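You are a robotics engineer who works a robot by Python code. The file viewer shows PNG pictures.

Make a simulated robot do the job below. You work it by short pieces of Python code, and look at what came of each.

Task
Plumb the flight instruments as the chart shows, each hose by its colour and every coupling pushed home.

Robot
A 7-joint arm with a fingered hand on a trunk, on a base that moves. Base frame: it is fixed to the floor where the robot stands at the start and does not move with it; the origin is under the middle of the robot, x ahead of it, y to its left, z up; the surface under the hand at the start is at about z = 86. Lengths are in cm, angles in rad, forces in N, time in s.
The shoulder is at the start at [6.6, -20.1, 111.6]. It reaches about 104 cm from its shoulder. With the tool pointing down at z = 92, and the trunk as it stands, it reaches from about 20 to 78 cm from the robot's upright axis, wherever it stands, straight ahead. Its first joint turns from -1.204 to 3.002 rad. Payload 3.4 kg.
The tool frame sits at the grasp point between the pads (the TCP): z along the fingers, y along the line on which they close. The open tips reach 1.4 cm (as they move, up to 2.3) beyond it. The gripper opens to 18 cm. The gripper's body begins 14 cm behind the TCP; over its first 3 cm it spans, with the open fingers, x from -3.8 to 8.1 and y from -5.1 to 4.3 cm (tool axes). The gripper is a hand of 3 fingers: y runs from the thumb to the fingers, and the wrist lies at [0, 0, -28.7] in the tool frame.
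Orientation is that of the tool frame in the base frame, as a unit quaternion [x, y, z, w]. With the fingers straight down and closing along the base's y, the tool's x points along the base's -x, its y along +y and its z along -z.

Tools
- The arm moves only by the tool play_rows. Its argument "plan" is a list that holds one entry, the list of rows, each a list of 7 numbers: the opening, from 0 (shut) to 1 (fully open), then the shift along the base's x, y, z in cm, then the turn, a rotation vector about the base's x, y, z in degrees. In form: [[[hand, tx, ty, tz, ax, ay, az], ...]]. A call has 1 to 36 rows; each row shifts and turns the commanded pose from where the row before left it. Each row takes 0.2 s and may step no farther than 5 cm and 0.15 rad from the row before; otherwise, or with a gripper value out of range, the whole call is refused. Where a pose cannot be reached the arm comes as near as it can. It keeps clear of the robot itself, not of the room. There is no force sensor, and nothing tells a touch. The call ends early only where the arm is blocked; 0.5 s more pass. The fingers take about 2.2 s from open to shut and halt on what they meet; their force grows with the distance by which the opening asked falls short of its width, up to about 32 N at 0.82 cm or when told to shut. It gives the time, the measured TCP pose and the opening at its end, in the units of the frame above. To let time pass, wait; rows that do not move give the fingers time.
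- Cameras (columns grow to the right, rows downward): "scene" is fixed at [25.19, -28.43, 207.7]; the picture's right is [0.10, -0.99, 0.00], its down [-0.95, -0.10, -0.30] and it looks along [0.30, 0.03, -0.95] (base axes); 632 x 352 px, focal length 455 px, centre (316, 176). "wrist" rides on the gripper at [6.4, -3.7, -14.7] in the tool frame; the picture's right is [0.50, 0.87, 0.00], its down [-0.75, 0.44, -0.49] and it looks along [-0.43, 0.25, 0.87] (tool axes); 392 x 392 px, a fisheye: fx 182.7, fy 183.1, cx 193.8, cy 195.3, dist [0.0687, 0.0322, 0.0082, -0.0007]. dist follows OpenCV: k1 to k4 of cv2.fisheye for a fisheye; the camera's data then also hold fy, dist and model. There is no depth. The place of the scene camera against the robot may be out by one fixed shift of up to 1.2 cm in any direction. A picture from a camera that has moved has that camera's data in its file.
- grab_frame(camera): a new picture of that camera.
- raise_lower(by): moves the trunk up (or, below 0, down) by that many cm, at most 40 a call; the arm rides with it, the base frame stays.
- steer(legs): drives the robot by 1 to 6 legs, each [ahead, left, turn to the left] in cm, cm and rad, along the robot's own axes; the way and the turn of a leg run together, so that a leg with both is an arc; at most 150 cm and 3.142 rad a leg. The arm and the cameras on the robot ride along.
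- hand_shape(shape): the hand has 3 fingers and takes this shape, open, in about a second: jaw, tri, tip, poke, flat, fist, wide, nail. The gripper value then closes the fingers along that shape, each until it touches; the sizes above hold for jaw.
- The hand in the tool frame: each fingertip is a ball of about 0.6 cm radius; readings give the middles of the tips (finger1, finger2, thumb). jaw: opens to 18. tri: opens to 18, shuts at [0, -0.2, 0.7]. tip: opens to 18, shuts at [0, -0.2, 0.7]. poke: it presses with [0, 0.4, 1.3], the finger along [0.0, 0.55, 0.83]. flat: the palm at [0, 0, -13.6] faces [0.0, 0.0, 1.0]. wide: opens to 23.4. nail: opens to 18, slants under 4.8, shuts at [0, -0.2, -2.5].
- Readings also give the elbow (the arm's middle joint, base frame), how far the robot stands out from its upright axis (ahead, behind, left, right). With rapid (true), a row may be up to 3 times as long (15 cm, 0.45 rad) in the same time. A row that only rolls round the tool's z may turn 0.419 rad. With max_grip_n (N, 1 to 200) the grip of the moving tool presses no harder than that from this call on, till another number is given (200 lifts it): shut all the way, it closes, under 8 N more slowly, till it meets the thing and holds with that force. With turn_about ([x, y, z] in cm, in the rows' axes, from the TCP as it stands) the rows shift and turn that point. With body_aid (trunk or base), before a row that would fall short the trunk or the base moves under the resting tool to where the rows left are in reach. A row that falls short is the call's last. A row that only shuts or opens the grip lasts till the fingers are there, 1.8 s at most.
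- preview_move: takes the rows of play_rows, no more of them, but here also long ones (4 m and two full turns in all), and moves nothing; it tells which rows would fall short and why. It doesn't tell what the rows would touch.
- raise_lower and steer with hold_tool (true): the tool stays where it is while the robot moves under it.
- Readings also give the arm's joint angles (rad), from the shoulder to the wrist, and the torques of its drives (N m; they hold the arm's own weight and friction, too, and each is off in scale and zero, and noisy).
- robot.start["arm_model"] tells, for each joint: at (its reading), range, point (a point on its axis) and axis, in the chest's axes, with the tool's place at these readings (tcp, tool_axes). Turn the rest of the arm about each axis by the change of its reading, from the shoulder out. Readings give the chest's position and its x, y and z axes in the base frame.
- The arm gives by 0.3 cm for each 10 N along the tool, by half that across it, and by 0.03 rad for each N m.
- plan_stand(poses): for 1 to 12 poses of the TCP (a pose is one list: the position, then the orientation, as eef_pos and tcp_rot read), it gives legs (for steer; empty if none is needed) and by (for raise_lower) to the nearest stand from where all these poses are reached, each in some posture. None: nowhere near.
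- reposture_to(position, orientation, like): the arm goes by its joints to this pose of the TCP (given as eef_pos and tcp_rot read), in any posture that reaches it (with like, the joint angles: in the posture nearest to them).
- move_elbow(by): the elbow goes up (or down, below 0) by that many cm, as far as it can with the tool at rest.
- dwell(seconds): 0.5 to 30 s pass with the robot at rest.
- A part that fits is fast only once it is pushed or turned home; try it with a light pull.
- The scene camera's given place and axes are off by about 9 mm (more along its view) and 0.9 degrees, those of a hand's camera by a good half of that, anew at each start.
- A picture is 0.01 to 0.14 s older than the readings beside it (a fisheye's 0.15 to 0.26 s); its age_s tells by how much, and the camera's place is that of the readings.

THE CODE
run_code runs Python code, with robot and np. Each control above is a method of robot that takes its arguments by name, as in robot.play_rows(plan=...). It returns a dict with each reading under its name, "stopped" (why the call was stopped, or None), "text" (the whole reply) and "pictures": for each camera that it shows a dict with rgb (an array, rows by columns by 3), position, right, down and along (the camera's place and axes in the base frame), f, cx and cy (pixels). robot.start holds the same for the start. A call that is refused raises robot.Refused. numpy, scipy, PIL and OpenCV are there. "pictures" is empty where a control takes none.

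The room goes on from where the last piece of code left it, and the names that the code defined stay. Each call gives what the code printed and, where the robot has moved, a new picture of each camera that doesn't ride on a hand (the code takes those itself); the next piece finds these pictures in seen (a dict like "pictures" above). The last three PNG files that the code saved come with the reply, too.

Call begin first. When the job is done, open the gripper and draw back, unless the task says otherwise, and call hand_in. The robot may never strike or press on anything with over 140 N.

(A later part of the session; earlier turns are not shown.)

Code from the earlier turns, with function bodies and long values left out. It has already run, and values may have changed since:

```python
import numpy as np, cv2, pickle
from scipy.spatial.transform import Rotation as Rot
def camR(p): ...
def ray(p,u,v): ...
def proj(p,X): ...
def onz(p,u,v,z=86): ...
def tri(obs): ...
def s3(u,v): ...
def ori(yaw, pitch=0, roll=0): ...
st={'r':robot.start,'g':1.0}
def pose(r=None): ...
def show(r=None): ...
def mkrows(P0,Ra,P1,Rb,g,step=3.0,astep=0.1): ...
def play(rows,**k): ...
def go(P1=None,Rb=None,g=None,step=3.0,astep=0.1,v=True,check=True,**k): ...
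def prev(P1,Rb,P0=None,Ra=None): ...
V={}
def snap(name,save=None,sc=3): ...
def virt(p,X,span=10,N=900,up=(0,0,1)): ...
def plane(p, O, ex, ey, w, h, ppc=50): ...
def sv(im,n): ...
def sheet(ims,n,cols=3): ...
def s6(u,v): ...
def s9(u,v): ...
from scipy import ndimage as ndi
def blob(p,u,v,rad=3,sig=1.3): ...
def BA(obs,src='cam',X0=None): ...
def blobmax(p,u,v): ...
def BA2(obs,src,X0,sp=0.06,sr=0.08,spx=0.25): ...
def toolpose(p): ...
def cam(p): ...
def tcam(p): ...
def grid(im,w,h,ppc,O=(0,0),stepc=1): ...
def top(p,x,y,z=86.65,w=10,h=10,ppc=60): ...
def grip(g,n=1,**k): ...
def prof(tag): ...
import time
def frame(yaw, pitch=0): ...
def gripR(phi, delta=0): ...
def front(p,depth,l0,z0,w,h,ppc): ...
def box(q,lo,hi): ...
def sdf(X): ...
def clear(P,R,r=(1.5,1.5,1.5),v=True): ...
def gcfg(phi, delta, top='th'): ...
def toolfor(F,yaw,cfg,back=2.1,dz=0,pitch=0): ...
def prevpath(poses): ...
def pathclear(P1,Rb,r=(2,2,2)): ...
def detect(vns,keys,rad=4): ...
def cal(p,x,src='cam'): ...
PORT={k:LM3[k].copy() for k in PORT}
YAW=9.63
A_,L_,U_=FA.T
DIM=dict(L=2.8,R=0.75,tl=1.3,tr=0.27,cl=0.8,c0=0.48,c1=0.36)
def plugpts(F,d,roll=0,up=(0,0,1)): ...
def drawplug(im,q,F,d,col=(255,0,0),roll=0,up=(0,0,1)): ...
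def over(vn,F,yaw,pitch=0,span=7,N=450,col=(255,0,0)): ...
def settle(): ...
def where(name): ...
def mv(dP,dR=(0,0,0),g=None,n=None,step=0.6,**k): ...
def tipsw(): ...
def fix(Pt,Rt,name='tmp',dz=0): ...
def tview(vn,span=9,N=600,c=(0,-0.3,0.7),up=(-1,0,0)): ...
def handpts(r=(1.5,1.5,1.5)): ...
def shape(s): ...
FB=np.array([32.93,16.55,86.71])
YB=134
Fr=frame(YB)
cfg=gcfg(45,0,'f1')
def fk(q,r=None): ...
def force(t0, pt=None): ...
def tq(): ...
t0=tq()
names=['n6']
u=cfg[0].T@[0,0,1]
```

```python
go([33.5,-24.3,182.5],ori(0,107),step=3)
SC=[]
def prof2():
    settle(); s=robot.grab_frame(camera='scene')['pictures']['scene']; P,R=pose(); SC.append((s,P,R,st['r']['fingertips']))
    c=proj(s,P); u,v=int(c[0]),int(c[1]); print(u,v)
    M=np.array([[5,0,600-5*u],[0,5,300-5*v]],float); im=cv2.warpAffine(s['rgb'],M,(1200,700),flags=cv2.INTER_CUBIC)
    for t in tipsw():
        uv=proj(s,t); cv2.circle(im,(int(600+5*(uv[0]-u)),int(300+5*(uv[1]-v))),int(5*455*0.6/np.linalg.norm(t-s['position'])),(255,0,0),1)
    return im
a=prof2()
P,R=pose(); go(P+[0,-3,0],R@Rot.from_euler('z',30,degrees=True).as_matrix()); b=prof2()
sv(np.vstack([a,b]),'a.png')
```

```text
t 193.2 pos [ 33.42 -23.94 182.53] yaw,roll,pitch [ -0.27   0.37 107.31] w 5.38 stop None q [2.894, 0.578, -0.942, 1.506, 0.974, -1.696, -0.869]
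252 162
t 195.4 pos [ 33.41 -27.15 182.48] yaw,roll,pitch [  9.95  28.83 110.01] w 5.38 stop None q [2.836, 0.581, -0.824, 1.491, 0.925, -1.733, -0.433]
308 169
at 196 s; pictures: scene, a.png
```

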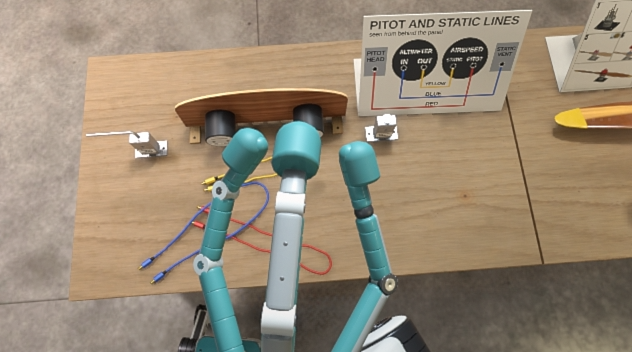

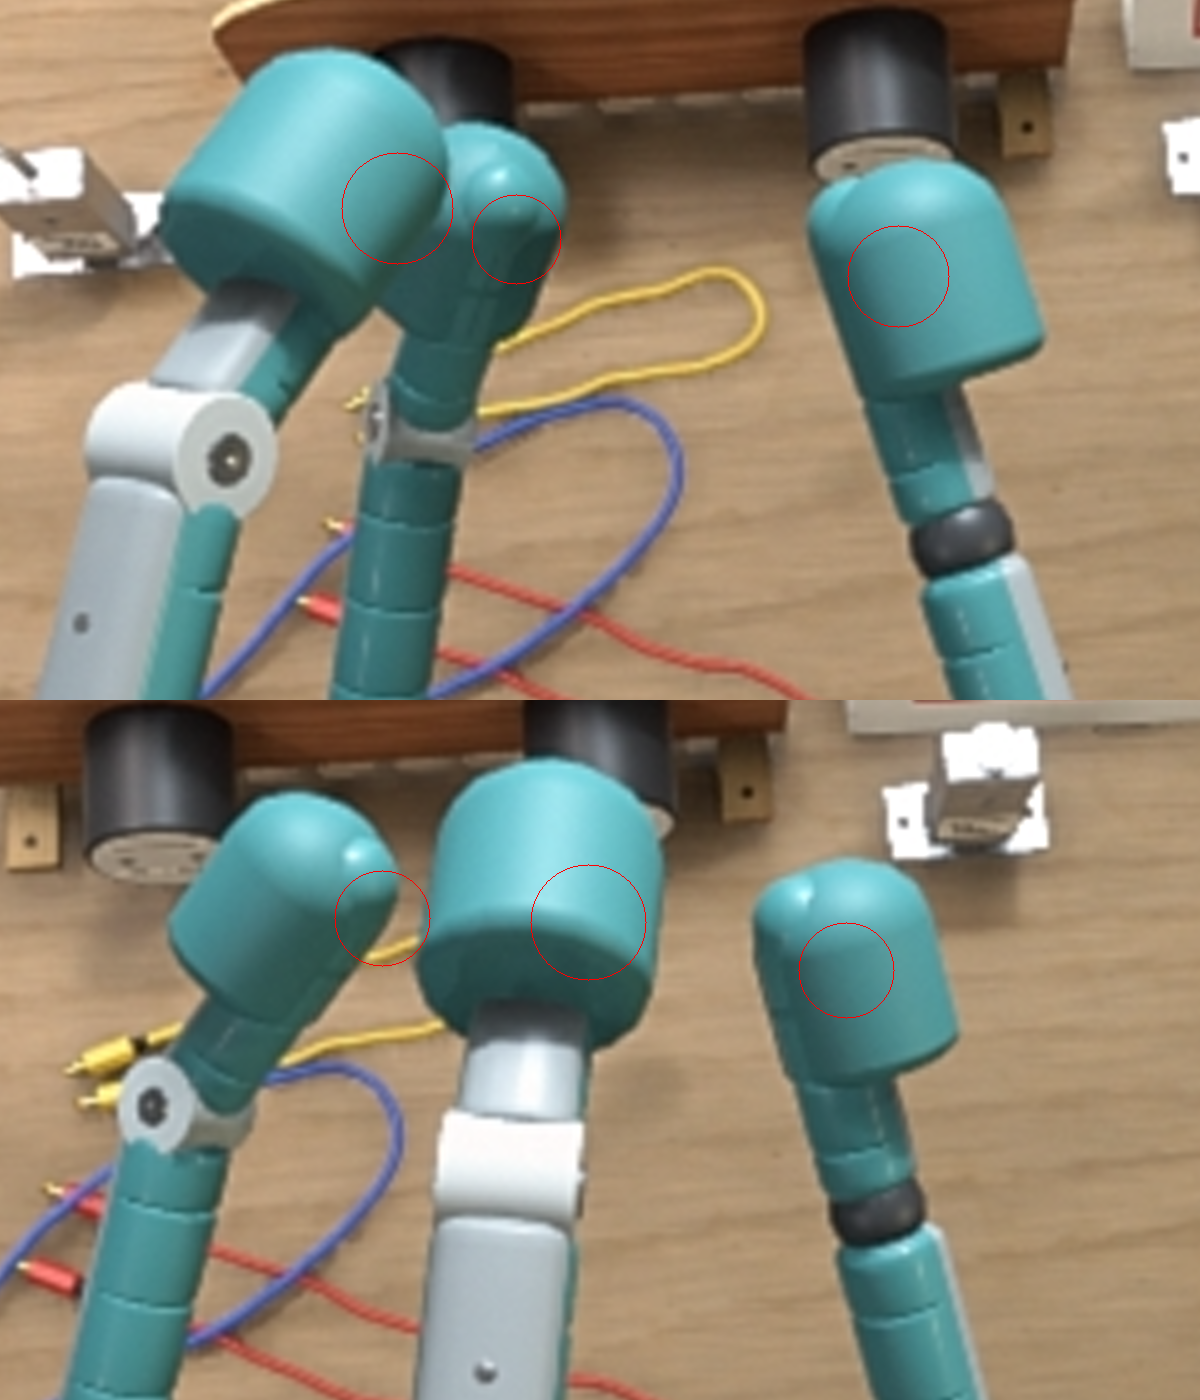

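```python
go([48,-24,160],ori(0,90),step=4,astep=0.12,v=False)
go([52,-36,115],ori(0,20),step=4,astep=0.12,g=0.45)
def touch(xy,R,fi,z0=88.0,n=16):
    tip=np.array(st['r']['fingertips'][fi]); Pt=np.array([*xy,z0])-R@tip
    print(pathclear(Pt+[0,0,3],R,(4.7,4.7,4.7)),clear(Pt,R,(4.7,4.7,4.7),False)[:3])
    go(Pt+[0,0,3],R,v=False); go(Pt+[0,0,0.3],R,v=False); mv([0,0,-0.3]); t0=tq(); L=[]
    for i in range(n):
        mv([0,0,-0.14]); f=force(t0,tipsw()[fi]); L.append((z0-0.14*(i+1),tipsw()[fi,2],f[2]))
        if f[2]>5: break
    print(np.array(L).T); mv([0,0,6],step=2)
touch((55,-42),ori(0,0,-45)@np.eye(3),2) if (ori(0,0,-45)@[0,-1,0])[2]<0 else touch((55,-42),ori(0,0,45),2)
show()
```

```text
t 201.4 pos [ 52.18 -36.47 114.93] yaw,roll,pitch [ 0.23 -0.04 19.92] w 8.0 stop None q [2.164, 1.23, -1.225, 2.073, 1.819, -1.936, -0.681]
((4.31, 'thtip', 'table'), np.float64(1.0)) [(1.31, 'thtip', 'table'), (2.51, 'th', 'table'), (6.29, 'f1tip', 'table')]
[[87.86  87.72  87.58  87.44  87.3   87.16  87.02  86.88  86.74  86.6   86.46  86.32  86.18  86.04 ]
 [87.924 87.914 87.657 87.479 87.469 87.339 87.119 87.109 86.909 86.849 86.609 86.643 86.718 86.705]
 [ 0.016 -0.173 -0.131 -0.272 -0.203 -0.249 -0.524 -0.352 -0.399 -0.203  0.809  2.314  4.323  6.964]]
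t 215.0 pos [ 55.25 -39.3   95.84] yaw,roll,pitch [ 0.15 45.13  0.06] w 8.03 stop None q [1.719, 1.337, -1.323, 1.501, 2.323, -1.632, -1.288]
at 215 s; pictures: scene
```

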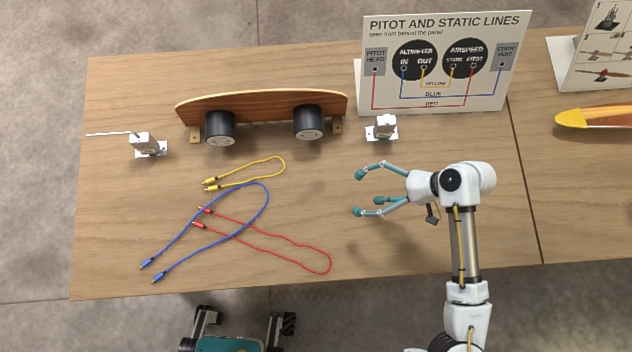

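```python
go([54,-39,103],ori(0,0,15))
shape('nail'); grip(0.2,2)
touch((55,-42),ori(0,0,8),2,z0=87.6)
touch((55,-42),ori(0,0,28),2,z0=87.6)
show()
```

```text
t 216.8 pos [ 53.9  -38.98 103.08] yaw,roll,pitch [-0.15 15.17 -0.25] w 8.03 stop None q [2.016, 1.243, -1.36, 1.768, 1.997, -1.871, -0.904]
g 0.2 w 3.58 tips [[2.08, 1.17, -2.47], [-2.12, 1.14, -2.5], [0.03, -2.46, -2.45]]
((3.71, 'thtip', 'table'), np.float64(1.0)) [(0.71, 'thtip', 'table'), (1.69, 'f1tip', 'table'), (1.69, 'f2tip', 'table')]
[[87.46  87.32  87.18  87.04  86.9   86.76  86.62  86.48  86.34  86.2   86.06 ]
 [87.595 87.415 87.315 87.095 87.075 86.775 86.755 86.745 86.71  86.7   86.675]
 [-0.024 -0.167 -0.182 -0.167 -0.079  0.046 -0.252  1.103  2.279  3.824  7.858]]
((2.93, 'thtip', 'table'), np.float64(1.0)) [(-0.07, 'thtip', 'table'), (0.88, 'th', 'table'), (3.24, 'f1tip', 'table')]
[[87.46  87.32  87.18  87.04  86.9   86.76  86.62  86.48  86.34  86.2  ]
 [87.531 87.181 87.171 86.971 86.871 86.811 86.761 86.612 86.595 86.533]
 [ 0.148  0.375  0.426  0.614  0.11   0.555  0.07   2.043  2.753  5.673]]
t 240.1 pos [ 54.96 -38.48  91.14] yaw,roll,pitch [-0.28 28.02 -0.19] w 3.58 stop None q [1.74, 1.337, -1.374, 1.738, 2.051, -1.573, -1.117]
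at 240 s; pictures: scene
```

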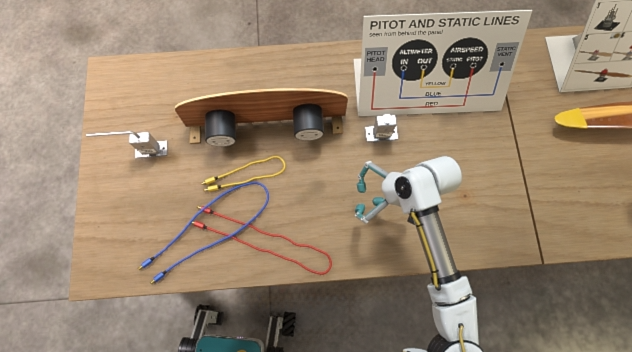

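```python
go([52,-30,106],ori(0,0,10),v=False)
shape('jaw'); grip(0.35,1)
go([42,8,104],ori(20,10),v=False)
go([33,16,94],ori(30,20)); settle(); snap('b2')
cfg=gcfg(50,15,'f1'); Pg,Rg=toolfor(FB,YB,cfg,back=2.0)
go(Pg+[0,0,3],Rg); settle(); snap('b3')
sheet([top(V['b2'],32,14,86.72,10,10,80),top(V['b3'],32,14,86.72,10,10,80)],'a.png',2)
```

```text
g 0.35 w 6.36 tips [[3.17, 1.91, 0.69], [-3.24, 1.93, 0.7], [-0.04, -3.82, 0.66]]
t 250.8 pos [32.83 16.09 93.82] yaw,roll,pitch [29.65 -0.02 19.89] w 6.31 stop None q [2.121, 0.086, -1.51, 2.47, 1.552, -1.435, 0.332]
t 254.8 pos [34.42 14.82 90.78] yaw,roll,pitch [-40.52  22.42 -46.18] w 6.31 stop None q [1.574, 0.634, -1.403, 2.321, 1.922, -0.922, 0.536]
at 255 s; pictures: scene, a.png
```

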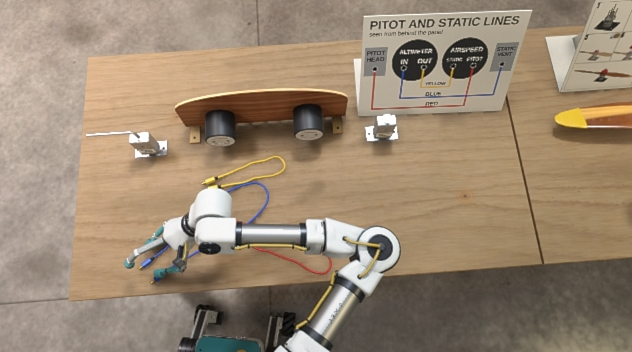

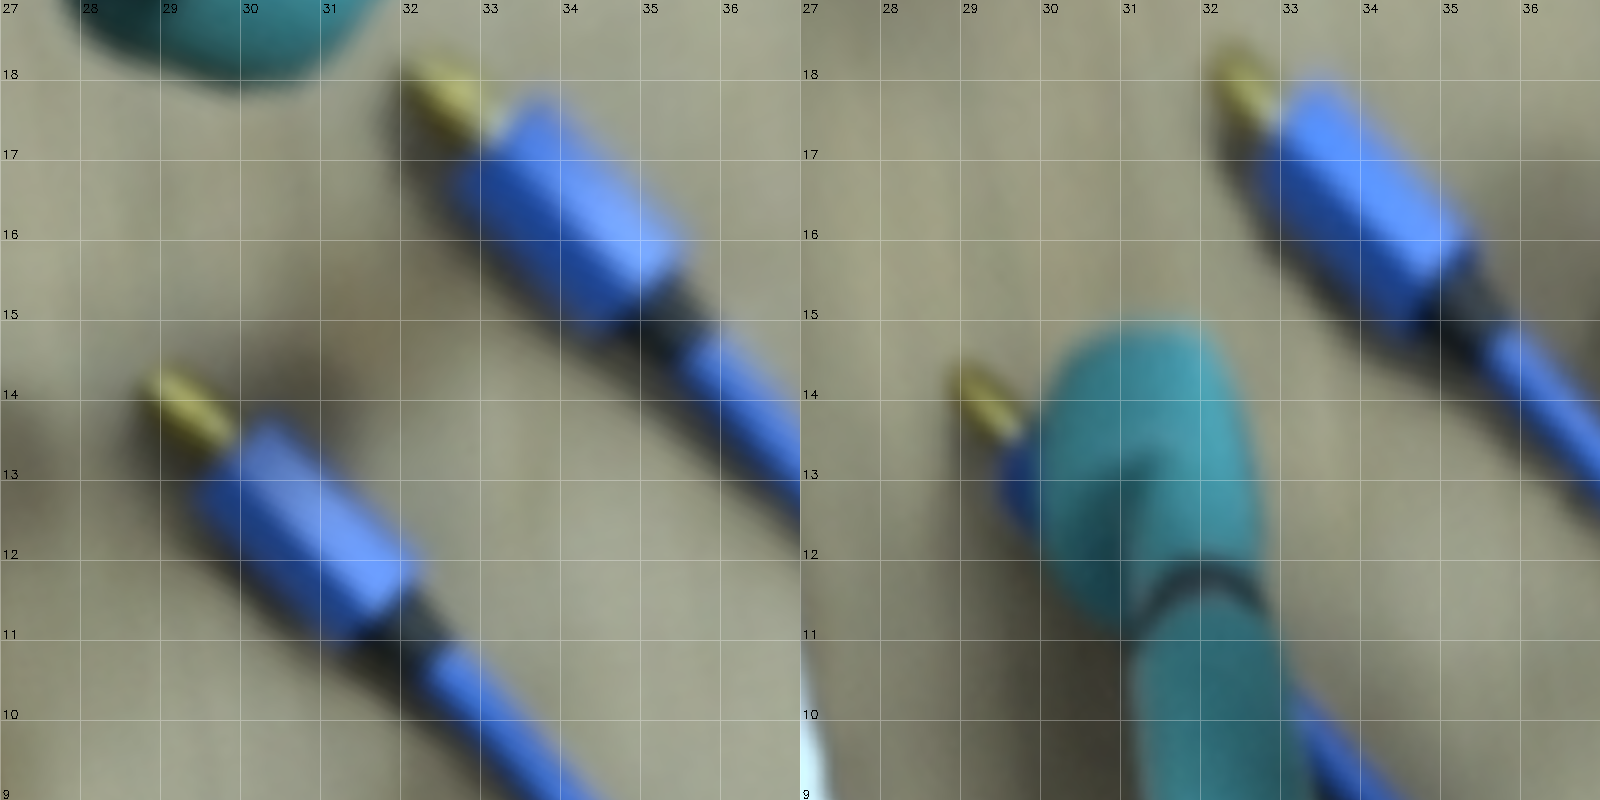

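```python
from scipy.optimize import minimize
SS=6
def parts(F,d,roll,up,cpos):
    e1=np.cross(up,d); e1/=np.linalg.norm(e1); e2=np.cross(d,e1); D=DIM
    def c(s,r,n=16,ph=0):
        a=np.linspace(0,2*np.pi,n,endpoint=False)+ph; return F+d*s+r*(np.cos(a)[:,None]*e1+np.sin(a)[:,None]*e2)
    a=c(0,D['R'],6,np.radians(roll)); b=c(-D['L'],D['R'],6,np.radians(roll)); mid=F-d*D['L']/2
    body=[]
    for i in range(6):
        q=np.array([a[i],a[(i+1)%6],b[(i+1)%6],b[i]]); m=q.mean(0)
        if (m-mid)@(cpos-m)>0: body.append((i,q))
    if (cpos-F)@d>0: body.append((6,a))
    if (cpos-b.mean(0))@d<0: body.append((6,b))
    tip=[(7,np.vstack([c(0,D['tr']),c(D['tl']-.35,D['tr']),c(D['tl']-.1,.21),c(D['tl'],.1)]))]
    col=[(8,np.vstack([c(-D['L'],D['c0']),c(-D['L']-D['cl'],D['c1'])]))]; hose=[(9,np.vstack([c(-D['L']-D['cl'],.3),c(-D['L']-D['cl']-.9,.3)]))]
    return tip+body+col+hose if (cpos-mid)@d<0 else hose+col+body+tip
def teal(im):
    im=im.astype(float); r,g,b=im[...,0],im[...,1],im[...,2]
    return (g>r*1.3+4)&(b>r*1.25+4)&(b<g*1.42)
class View:
    def __init__(s,q,F,d,sig=1.0,mask=None):
        uv=proj(q,np.array([F+d*1.5,F-d*4.3])); m=int(183*1.5/np.linalg.norm(F-q['position']))+2
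        s.lo=np.maximum(uv.min(0).astype(int)-m,0); s.hi=np.minimum(uv.max(0).astype(int)+m,391); s.q=q; s.sig=sig
        s.im=q['rgb'][s.lo[1]:s.hi[1],s.lo[0]:s.hi[0]].astype(np.float32); s.t=teal(cv2.GaussianBlur(s.im,(0,0),.7)); s.t=ndi.binary_opening(s.t,iterations=2)
        s.w=1.-ndi.binary_dilation(s.t,iterations=1)
    def alpha(s,F,d,roll,up):
        h,w=s.im.shape[:2]; lab=np.zeros((h*SS,w*SS),np.uint8)
        for k,pts in parts(F,d,roll,up,s.q['position']):
            uv=(proj(s.q,pts)-s.lo+.5)*SS-.5; cv2.fillConvexPoly(lab,cv2.convexHull(np.int32(uv*16)),k+1,cv2.LINE_8,4)
        return np.stack([cv2.GaussianBlur(cv2.resize((lab==k).astype(np.float32),(w,h),interpolation=cv2.INTER_AREA),(0,0),s.sig) for k in np.unique(lab)[1:]],-1)
    def setbg(s,*a):
        al=s.alpha(*a).sum(-1); out=((al<0.03)*s.w).astype(np.float32)
        s.bg=np.stack([cv2.GaussianBlur(s.im[...,c]*out,(0,0),1.8)+1e-3*cv2.GaussianBlur(s.im[...,c]*out,(0,0),8) for c in range(3)],-1)/(cv2.GaussianBlur(out,(0,0),1.8)+1e-3*cv2.GaussianBlur(out,(0,0),8)+1e-9)[...,None]
        s.m=ndi.binary_dilation(al>0.1,iterations=3)&(s.w>0)
    def cost(s,*a):
        A=s.alpha(*a)[s.m]; y=s.im[s.m]-(1-A.sum(1))[:,None]*s.bg[s.m]
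        c=np.linalg.solve(A.T@A+0.01*np.eye(A.shape[1]),A.T@y); r=y-A@c; lum=r.mean(1,keepdims=True)
        return np.log1p((((r-lum)**2).sum(1)+0.5*lum[:,0]**2)/100).sum()
def fitplug(qs,par,x0,steps,prior=None,it=2):
    x=np.array(x0,float)
    for k in range(it):
        a=par(x); vs=[View(q,a[0],a[1]) for q in qs]
        for v in vs: v.setbg(*a)
        f=lambda x: sum(v.cost(*par(x)) for v in vs)+(prior(x) if prior else 0)
        r=minimize(f,x,method='Nelder-Mead',options=dict(initial_simplex=np.vstack([x,x+np.diag(steps)]),xatol=0.005,fatol=0.05,maxfev=90*len(x))); x=r.x
    return x,r.fun
ZP=86.72
def ontable(vns,F,yaw):
    par=lambda x:(np.array([x[0],x[1],ZP]),frame(x[2]*10)[:,0],0,np.array([0,0,1.]))
    x,c=fitplug([cam(V[v]) for v in vns],par,[F[0],F[1],yaw/10],[.15,.15,.3],it=3)
    print('plug',x[:2],x[2]*10,c); return np.array([x[0],x[1],ZP]),x[2]*10
t=time.time()
for vs in (['b2'],['b3'],['b2','b3']): FB,YB=ontable(vs,[33.15,17.25],133)
print(time.time()-t)
sheet([over(v,FB,YB,span=8,N=600) for v in ('b2','b3')],'a.png',2)
```

```text
plug [33.142 17.206] 133.84845602950645 545.9638235634445
plug [33.191 17.17 ] 135.24663142695192 560.8822491899405
plug [33.172 17.201] 134.2516526056399 1146.7579407803655
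8.283987045288086
at 255 s; pictures: a.png
```

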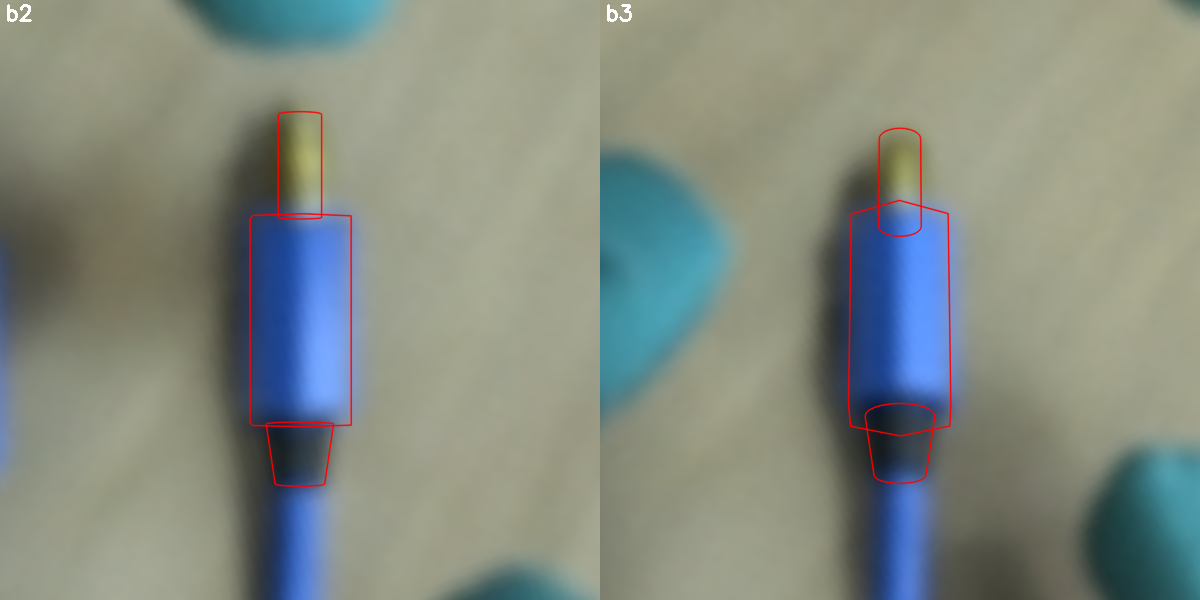

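```python
def low2(): return np.sort(tipsw()[:,2])[:2]
def pick(F,Y,cfg,back=2.0,tag='p',g0=0.17,fz=3.0):
    Fr=frame(Y); Pg,Rg=toolfor(F,Y,cfg,back=back)
    c=[x for x in clear(Pg,Rg,(2.2,2.2,2.2),False) if x[2]!='table' or 'tip' not in x[1]][:3]; print(c); assert c[0][0]>0.3
    go(Pg+[0,0,2.5],Rg,g=g0,v=False); grip(g0,1,max_grip_n=5)
    fix(Pg+[0,0,2.5],Rg,dz=-1.3); fix(Pg+[0,0,1.2],Rg,dz=-0.6); t0=tq()
    for i in range(8):
        mv([0,0,-0.13]); f=force(t0); print(round(0.6-0.13*(i+1),2),f,low2())
        if f[2]>fz: break
    grip(0.13,1); mv([0,0,-0.14]); print(force(t0),(tipsw()-F)@Fr); snap(tag+'1')
    mv([0,0,-0.1],g=0); grip(0,1); print(force(t0),(tipsw()-F)@Fr); snap(tag+'2')
    grip(0,1); print(force(t0),(tipsw()-F)@Fr)
    return t0
t0=pick(FB,YB,cfg,tag='p')
mv([0,0,1.6],step=0.8); settle(); snap('p3'); print(st['r']['fingertips'],(tipsw()-FB)@frame(YB))
def hview(vn,cfg,span=9,N=600):
    G,pin=cfg; d=G.T@[1,0,0]; q=tview(vn,span,N,pin+d*0.8,d); drawplug(q['rgb'],q,pin+2*d,d,up=G.T@[0,0,1]); return q['rgb']
sheet([hview(v,cfg) for v in ('p1','p2','p3')],'a.png')
```

```text
[(1.05, 'f2', 'table'), (1.05, 'th', 'table'), (5.34, 'f1', 'table')]
g 0.17 w 2.93 tips [[1.83, 1.03, 0.76], [-1.93, 1.06, 0.74], [0.01, -2.2, 0.79]]
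fix [ 0.035  0.076 -0.082] [-0.062  0.194  0.055]
fix [-0.035  0.011 -0.006] [ 0.013  0.158 -0.039]
0.47 [ 0.004  0.347 -0.053] [86.909 86.936]
0.34 [-0.084  1.276 -0.704] [86.669 86.696]
0.21 [-0.262 -0.555  1.295] [86.749 86.836]
0.08 [-0.824  0.143  2.69 ] [86.699 86.873]
-0.05 [-1.39  -1.089  4.945] [86.919 86.943]
g 0.13 w 2.06 tips [[0.94, 0.57, 0.52], [-1.15, 0.66, 0.61], [0.03, -1.47, 0.59]]
[-0.369 -0.19   2.921] [[-0.53  -0.379  1.613]
 [-2.131 -1.329  0.164]
 [-1.551  1.204  0.124]]
g 0 w 1.62 tips [[0.67, 0.3, 0.54], [-0.93, 0.79, 0.63], [0.09, -1.32, 0.65]]
[-0.48  -0.058  3.642] [[-1.117 -0.118  1.189]
 [-2.069 -1.126  0.248]
 [-1.553  1.156  0.111]]
g 0 w 1.62 tips [[0.67, 0.3, 0.54], [-0.93, 0.79, 0.63], [0.09, -1.32, 0.65]]
[-0.509  0.151  3.425] [[-1.117 -0.118  1.189]
 [-2.069 -1.126  0.248]
 [-1.553  1.156  0.111]]
[[0.52, 0.36, 0.75], [-0.66, 0.32, 0.83], [0.01, -0.69, 0.84]] [[-1.066 -0.463  2.236]
 [-1.792 -0.839  1.38 ]
 [-1.425  0.315  1.438]]
at 267 s; pictures: scene, a.png
```

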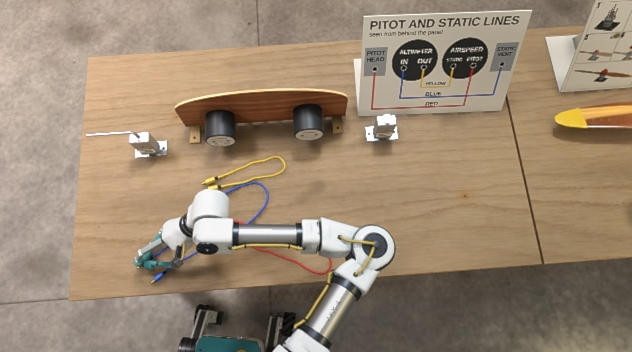

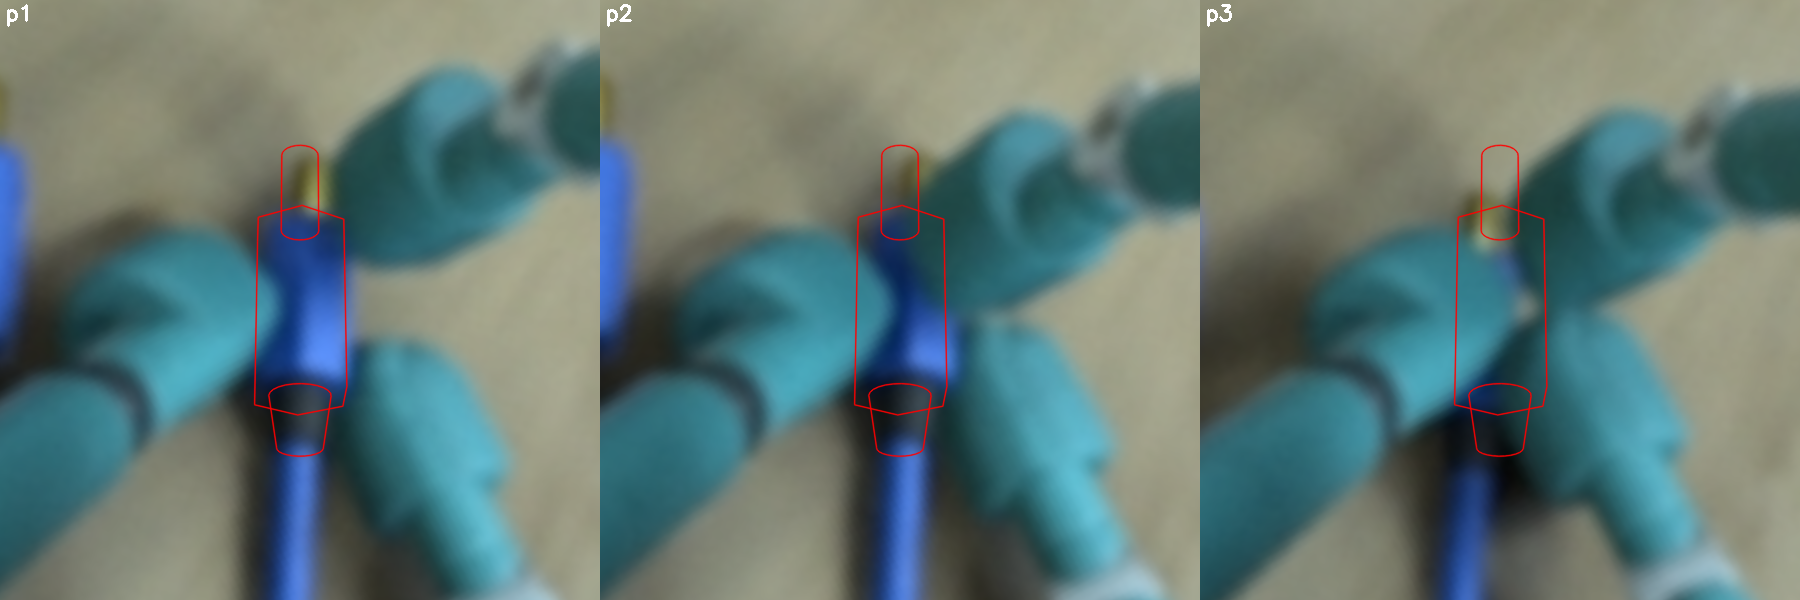

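```python
grip(0.2,1); mv([0,0,9],step=2.5)
shape('nail'); grip(0.26,1)
cfg=gcfg(45,12,'f1'); Pg,Rg=toolfor(FB,YB,cfg,back=2.0)
go(Pg+frame(YB)@[0,-1,2.5],Rg); settle(); snap('b4')
FB,YB=ontable(['b4'],FB,YB)
sheet([over('b4',FB,YB,span=8,N=600),top(V['b4'],32,15,86.72,10,10,60)],'a.png',2)
```

```text
g 0.2 w 3.57 tips [[2.14, 1.16, 0.82], [-2.14, 1.26, 0.65], [0.0, -2.44, 0.72]]
g 0.26 w 4.76 tips [[2.57, 1.39, -2.28], [-2.71, 1.47, -2.26], [0.02, -2.91, -2.5]]
t 274.4 pos [33.97 18.41 87.76] yaw,roll,pitch [-35.37  20.74 -40.88] w 4.68 stop None q [1.595, 0.485, -1.484, 2.257, 1.82, -0.944, 0.581]
plug [33.336 17.595] 131.84772098110574 675.2046028907037
at 275 s; pictures: scene, a.png
```

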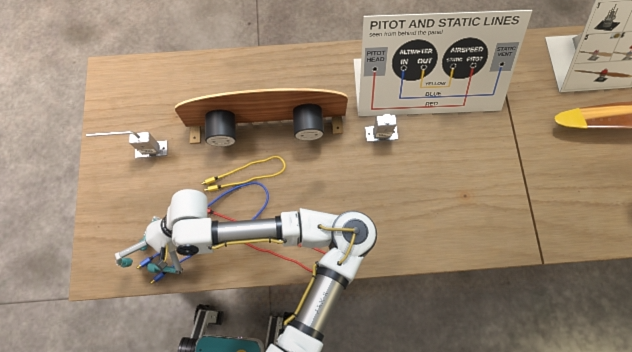

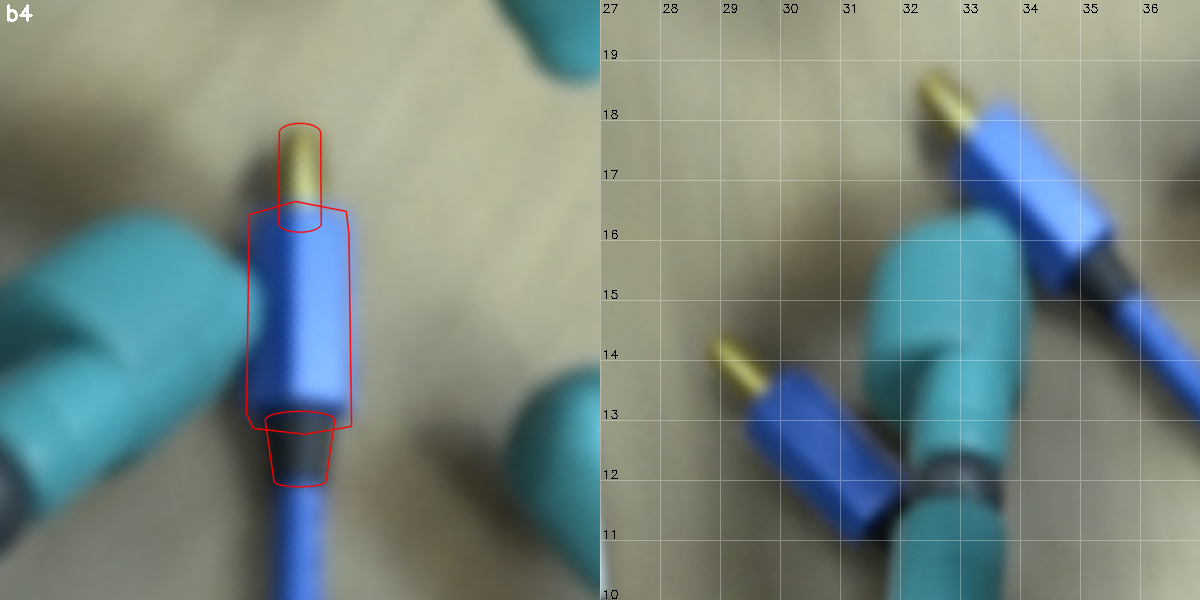

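```python
def pick(F,Y,cfg,back=2.0,tag='p',g0=0.17,fz=3.0,z1=0.75,drop=0.2):
    Fr=frame(Y); Pg,Rg=toolfor(F,Y,cfg,back=back)
    c=[x for x in clear(Pg,Rg,(2.2,2.2,2.2),False) if x[2]!='table'][:3]; print(c); assert c[0][0]>0.3
    go(Pg+[0,0,2.5],Rg,g=g0,v=False); grip(g0,1,max_grip_n=5)
    fix(Pg+[0,0,2.5],Rg,dz=-1.1); fix(Pg+[0,0,1.4],Rg,dz=z1-1.4); t0=tq()
    for i in range(9):
        mv([0,0,-0.13]); f=force(t0); print(round(z1-0.13*(i+1),2),f,low2())
        if f[2]>fz: break
    snap(tag+'1')
    mv([0,0,-drop],g=0,n=2); grip(0,1); print(force(t0),(tipsw()-F)@Fr); snap(tag+'2')
    grip(0,1); print(force(t0),(tipsw()-F)@Fr)
    return t0
t0=pick(FB,YB,cfg,tag='p')
mv([0,0,1.6],step=0.8); settle(); snap('p3'); print(st['r']['fingertips'],(tipsw()-FB)@frame(YB))
sheet([hview(v,cfg) for v in ('p1','p2','p3')],'a.png')
```

```text
[(16.32, 'wrist', 'alt'), (19.79, 'f2', 'head'), (20.33, 'wrist', 'head')]
g 0.17 w 3.1 tips [[1.89, 1.04, -2.45], [-1.88, 1.09, -2.44], [-0.01, -2.12, -2.45]]
fix [ 0.145  0.131 -0.045] [ 0.515 -0.12   0.003]
fix [ 0.072 -0.123 -0.12 ] [-0.159  0.224 -0.073]
0.62 [ 0.185 -0.259  0.976] [87.22  87.248]
0.49 [0.532 0.513 0.966] [87.212 87.267]
0.36 [ 0.975 -0.389  4.394] [87.094 87.168]
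g 0 w 0.79 tips [[0.39, 0.12, -2.65], [-0.93, 0.92, -2.66], [0.01, -0.97, -2.4]]
[ 1.179 -1.094  4.283] [[-1.554 -0.144  1.243]
 [-2.365 -1.352  0.726]
 [-1.823  0.685  0.446]]
g 0 w 0.79 tips [[0.48, 0.26, -2.62], [-0.93, 0.92, -2.66], [0.01, -0.97, -2.4]]
[ 1.238 -1.451  4.429] [[-1.445 -0.241  1.325]
 [-2.36  -1.348  0.722]
 [-1.819  0.69   0.444]]
[[0.36, 0.28, -2.5], [-1.15, 0.78, -2.48], [-0.04, -0.95, -2.47]] [[-1.288 -0.323  2.729]
 [-2.256 -1.324  1.959]
 [-1.74   0.665  2.026]]
at 284 s; pictures: scene, a.png
```

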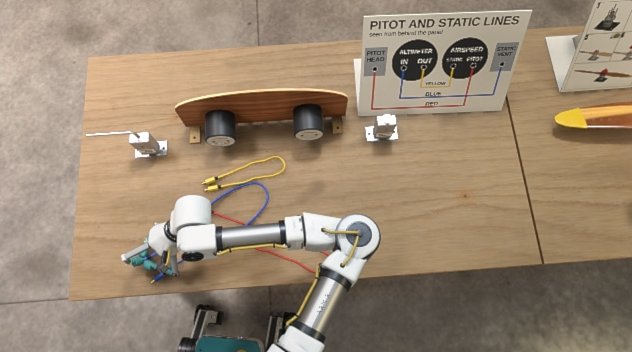

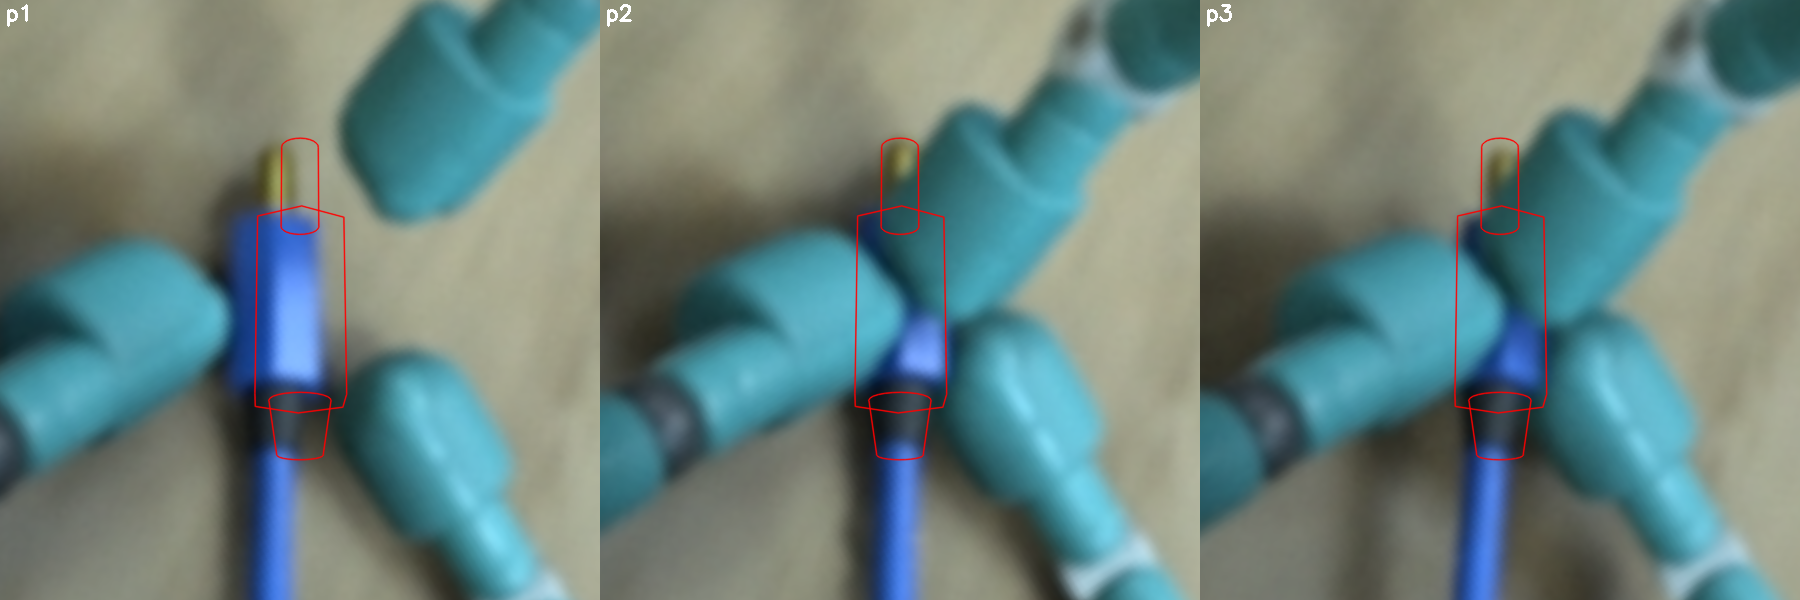

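```python
mv([0,0,4],step=0.8); settle(); snap('p4'); print(st['r']['fingertips'])
mv([3,-3,5],step=1.0); settle(); snap('p5'); print(st['r']['fingertips'])
sheet([hview(v,cfg) for v in ('p3','p4','p5')],'a.png')
Pi,Ri=toolfor(PORT['VENT'],YAW,cfg,dz=0.5); clear(Pi,Ri,(0.5,1.3,1.0))
way=[toolfor([45,3,98],105,cfg),toolfor([52,-18,98],65,cfg),toolfor([60,-40,97],25,cfg),(Pi-A_*6,Ri),(Pi,Ri)]
prevpath(way)
```

```text
[[0.48, 0.26, -2.58], [-1.04, 0.75, -2.68], [0.01, -1.11, -2.45]]
[[0.48, 0.26, -2.58], [-1.04, 0.75, -2.68], [0.01, -1.11, -2.45]]
[(0.15, 'f1', 'vent'), (0.3, 'f1tip', 'vent'), (1.13, 'thtip', 'vent'), (1.64, 'f2tip', 'vent'), (3.14, 'th', 'vent'), (4.43, 'f2', 'vent')]
7 every row is in reach
fingertips at the last pose, as now bent (base frame): [[73.8, -44.1, 94.5], [73.0, -45.3, 93.9], [73.1, -43.2, 93.8]]
at 288 s; pictures: scene, a.png
```

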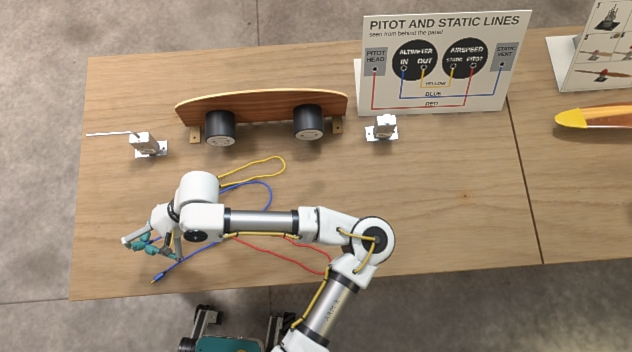

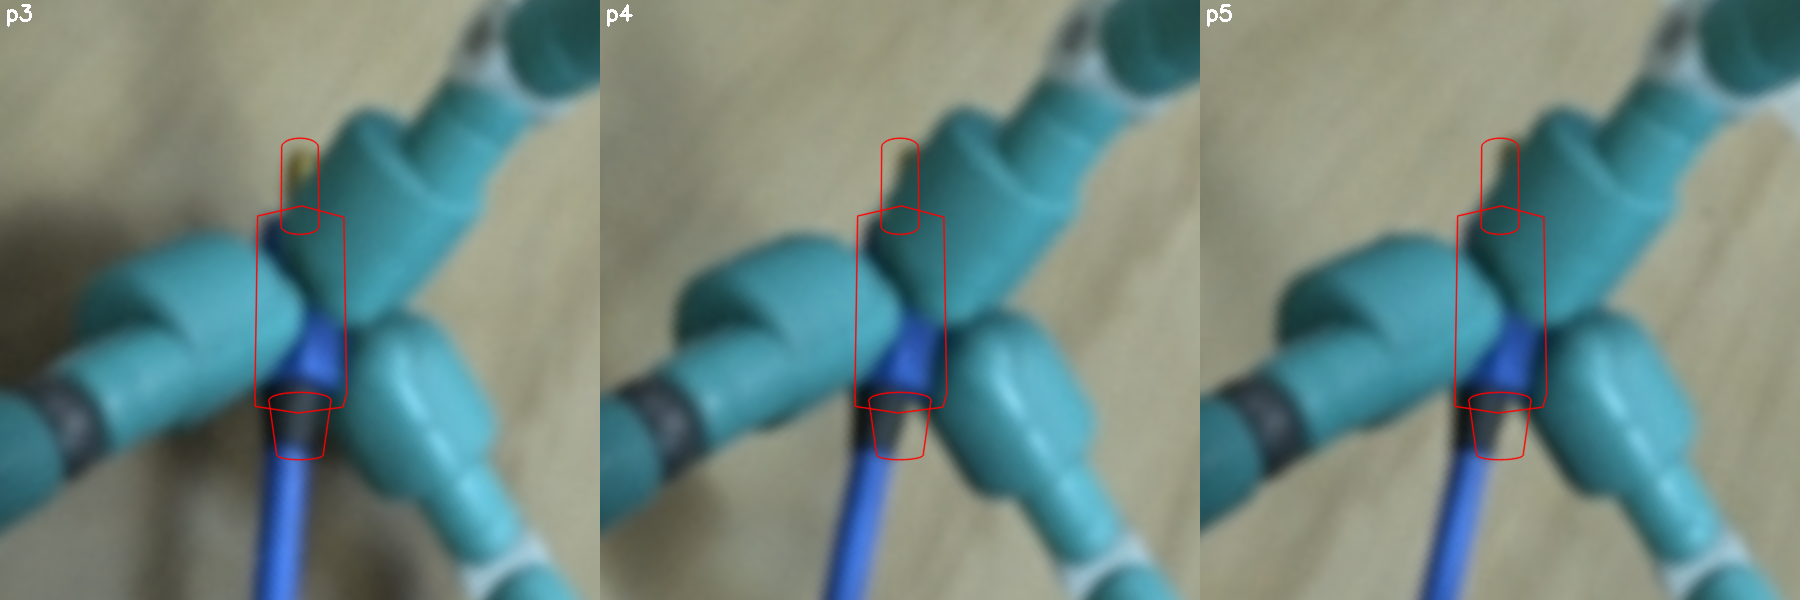

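```python
names=[]
for i,(P1,R1) in enumerate(way[:3]):
    go(P1,R1,step=1.5,astep=0.06); snap('c%d'%i); names.append('c%d'%i); print(st['r']['fingertips'])
sheet([hview(v,cfg) for v in names],'a.png')
sv(cv2.resize(V['c2']['rgb'],(1176,1176),interpolation=cv2.INTER_CUBIC),'b.png')
```

```text
t 290.8 pos [45.37  3.2  96.81] yaw,roll,pitch [-64.28  20.73 -40.98] w 0.02 stop None q [1.71, 0.962, -1.326, 2.367, 1.909, -0.976, 0.792]
[[0.38, 0.17, -2.4], [-0.55, 0.29, -2.39], [0.01, -0.55, -2.38]]
t 294.7 pos [ 52.61 -18.09  96.67] yaw,roll,pitch [-104.82   20.59  -40.34] w 0.02 stop None q [1.656, 1.48, -1.311, 2.485, 1.632, -0.922, 1.164]
[[0.38, 0.17, -2.4], [-0.55, 0.29, -2.39], [0.01, -0.55, -2.38]]
t 298.5 pos [ 60.45 -40.33  95.81] yaw,roll,pitch [-144.83   21.08  -40.76] w 0.02 stop None q [1.529, 1.655, -1.297, 2.321, 1.229, -0.92, 1.616]
[[0.38, 0.17, -2.4], [-0.55, 0.29, -2.39], [0.01, -0.55, -2.38]]
at 299 s; pictures: scene, a.png, b.png
```

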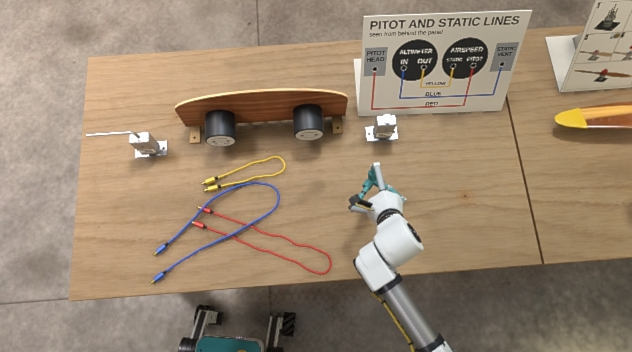

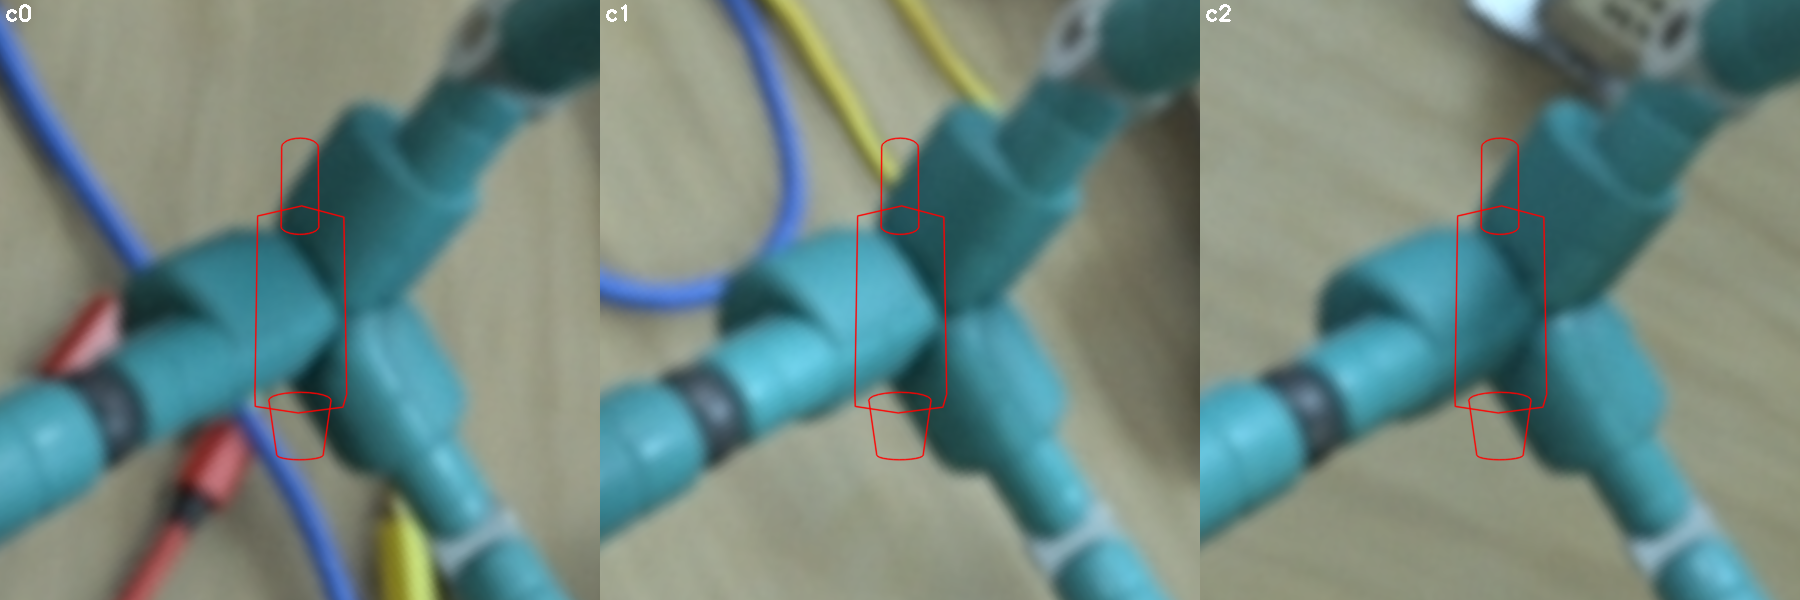

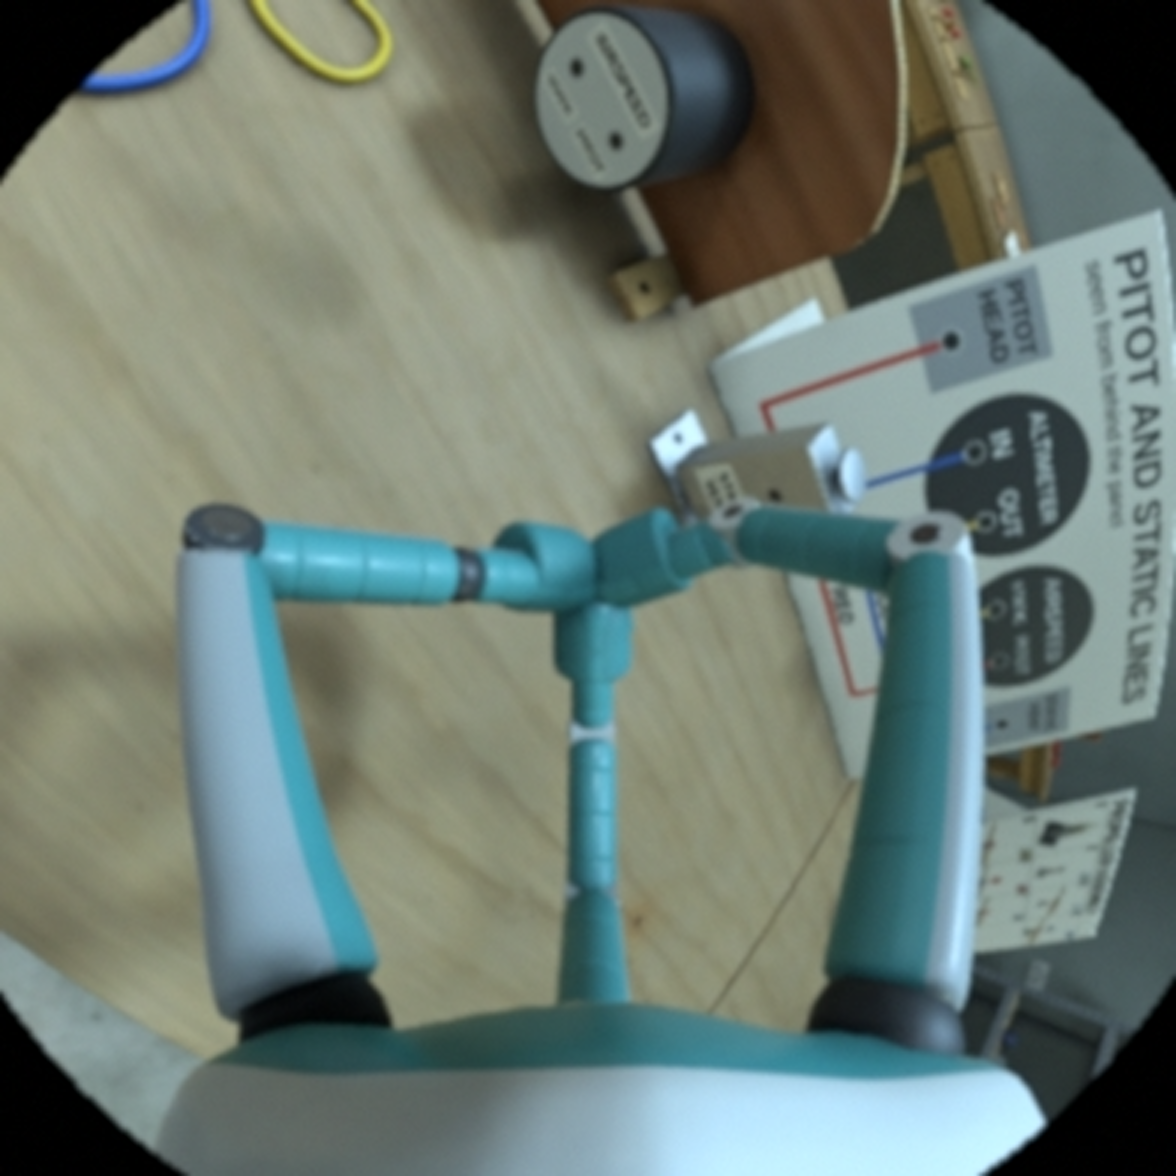

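```python
grip(0.17,2)
def touch2(xy,R,z0=87.5,n=14,fmax=5):
    t=np.array(st['r']['fingertips'])@R.T; lo=np.argsort(t[:,2]); ids=[i for i in lo if t[i,2]<t[lo[0],2]+0.25]; Pt=np.array([*xy,z0])-t[ids].mean(0)
    go(Pt+[0,0,3],R,v=False); go(Pt+[0,0,0.3],R,v=False); mv([0,0,-0.3]); t0=tq(); L=[]
    for i in range(n):
        mv([0,0,-0.14]); w=tipsw()[ids].mean(0); f=force(t0,w); L.append((z0-0.14*(i+1),w[2],f[2],pose()[0][2]-Pt[2]+z0))
        if f[2]>fmax: break
    L=np.array(L); print(ids); print(L.T); print(st['r']['fingertips']); snap('tt'); mv([0,0,5],step=2)
for phi in (45,30,15):
    print('phi',phi); touch2((57,-42),frame(25)@gcfg(phi,0,'f1')[0])
```

```text
g 0.17 w 3.02 tips [[1.83, 1.08, -2.55], [-1.75, 1.14, -2.53], [0.04, -2.08, -2.5]]
phi 45
[np.int64(2), np.int64(1)]
[[87.36  87.22  87.08  86.94  86.8   86.66 ]
 [87.348 87.268 87.152 87.066 87.032 87.067]
 [ 0.453  0.069  0.778  3.509  4.941  5.54 ]
 [87.379 87.299 87.179 87.089 87.049 87.079]]
[[1.83, 1.08, -2.55], [-1.75, 1.14, -2.53], [0.03, -2.19, -2.47]]
phi 30
[np.int64(1), np.int64(2)]
[[87.36  87.22  87.08  86.94  86.8   86.66  86.52  86.38  86.24 ]
 [87.393 87.129 87.099 86.999 86.739 86.683 86.704 86.694 86.714]
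 [ 0.904 -0.028  0.1    0.174  0.579  1.189  3.913  4.486  7.602]
 [87.377 87.117 87.087 86.987 86.727 86.657 86.647 86.637 86.657]]
[[1.83, 1.08, -2.55], [-1.89, 1.09, -2.49], [0.01, -2.12, -2.53]]
phi 15
[np.int64(1), np.int64(2)]
[[87.36  87.22  87.08  86.94  86.8   86.66  86.52  86.38  86.24  86.1  ]
 [87.587 87.337 87.157 86.967 86.857 86.827 86.619 86.569 86.692 86.695]
 [-1.7   -0.156 -0.126  0.078  0.052  0.178  1.998  2.483  4.228  6.169]
 [87.586 87.336 87.156 86.966 86.856 86.826 86.526 86.476 86.556 86.556]]
[[1.83, 1.08, -2.55], [-1.95, 1.11, -2.46], [-0.03, -2.08, -2.54]]
at 326 s; pictures: scene
```

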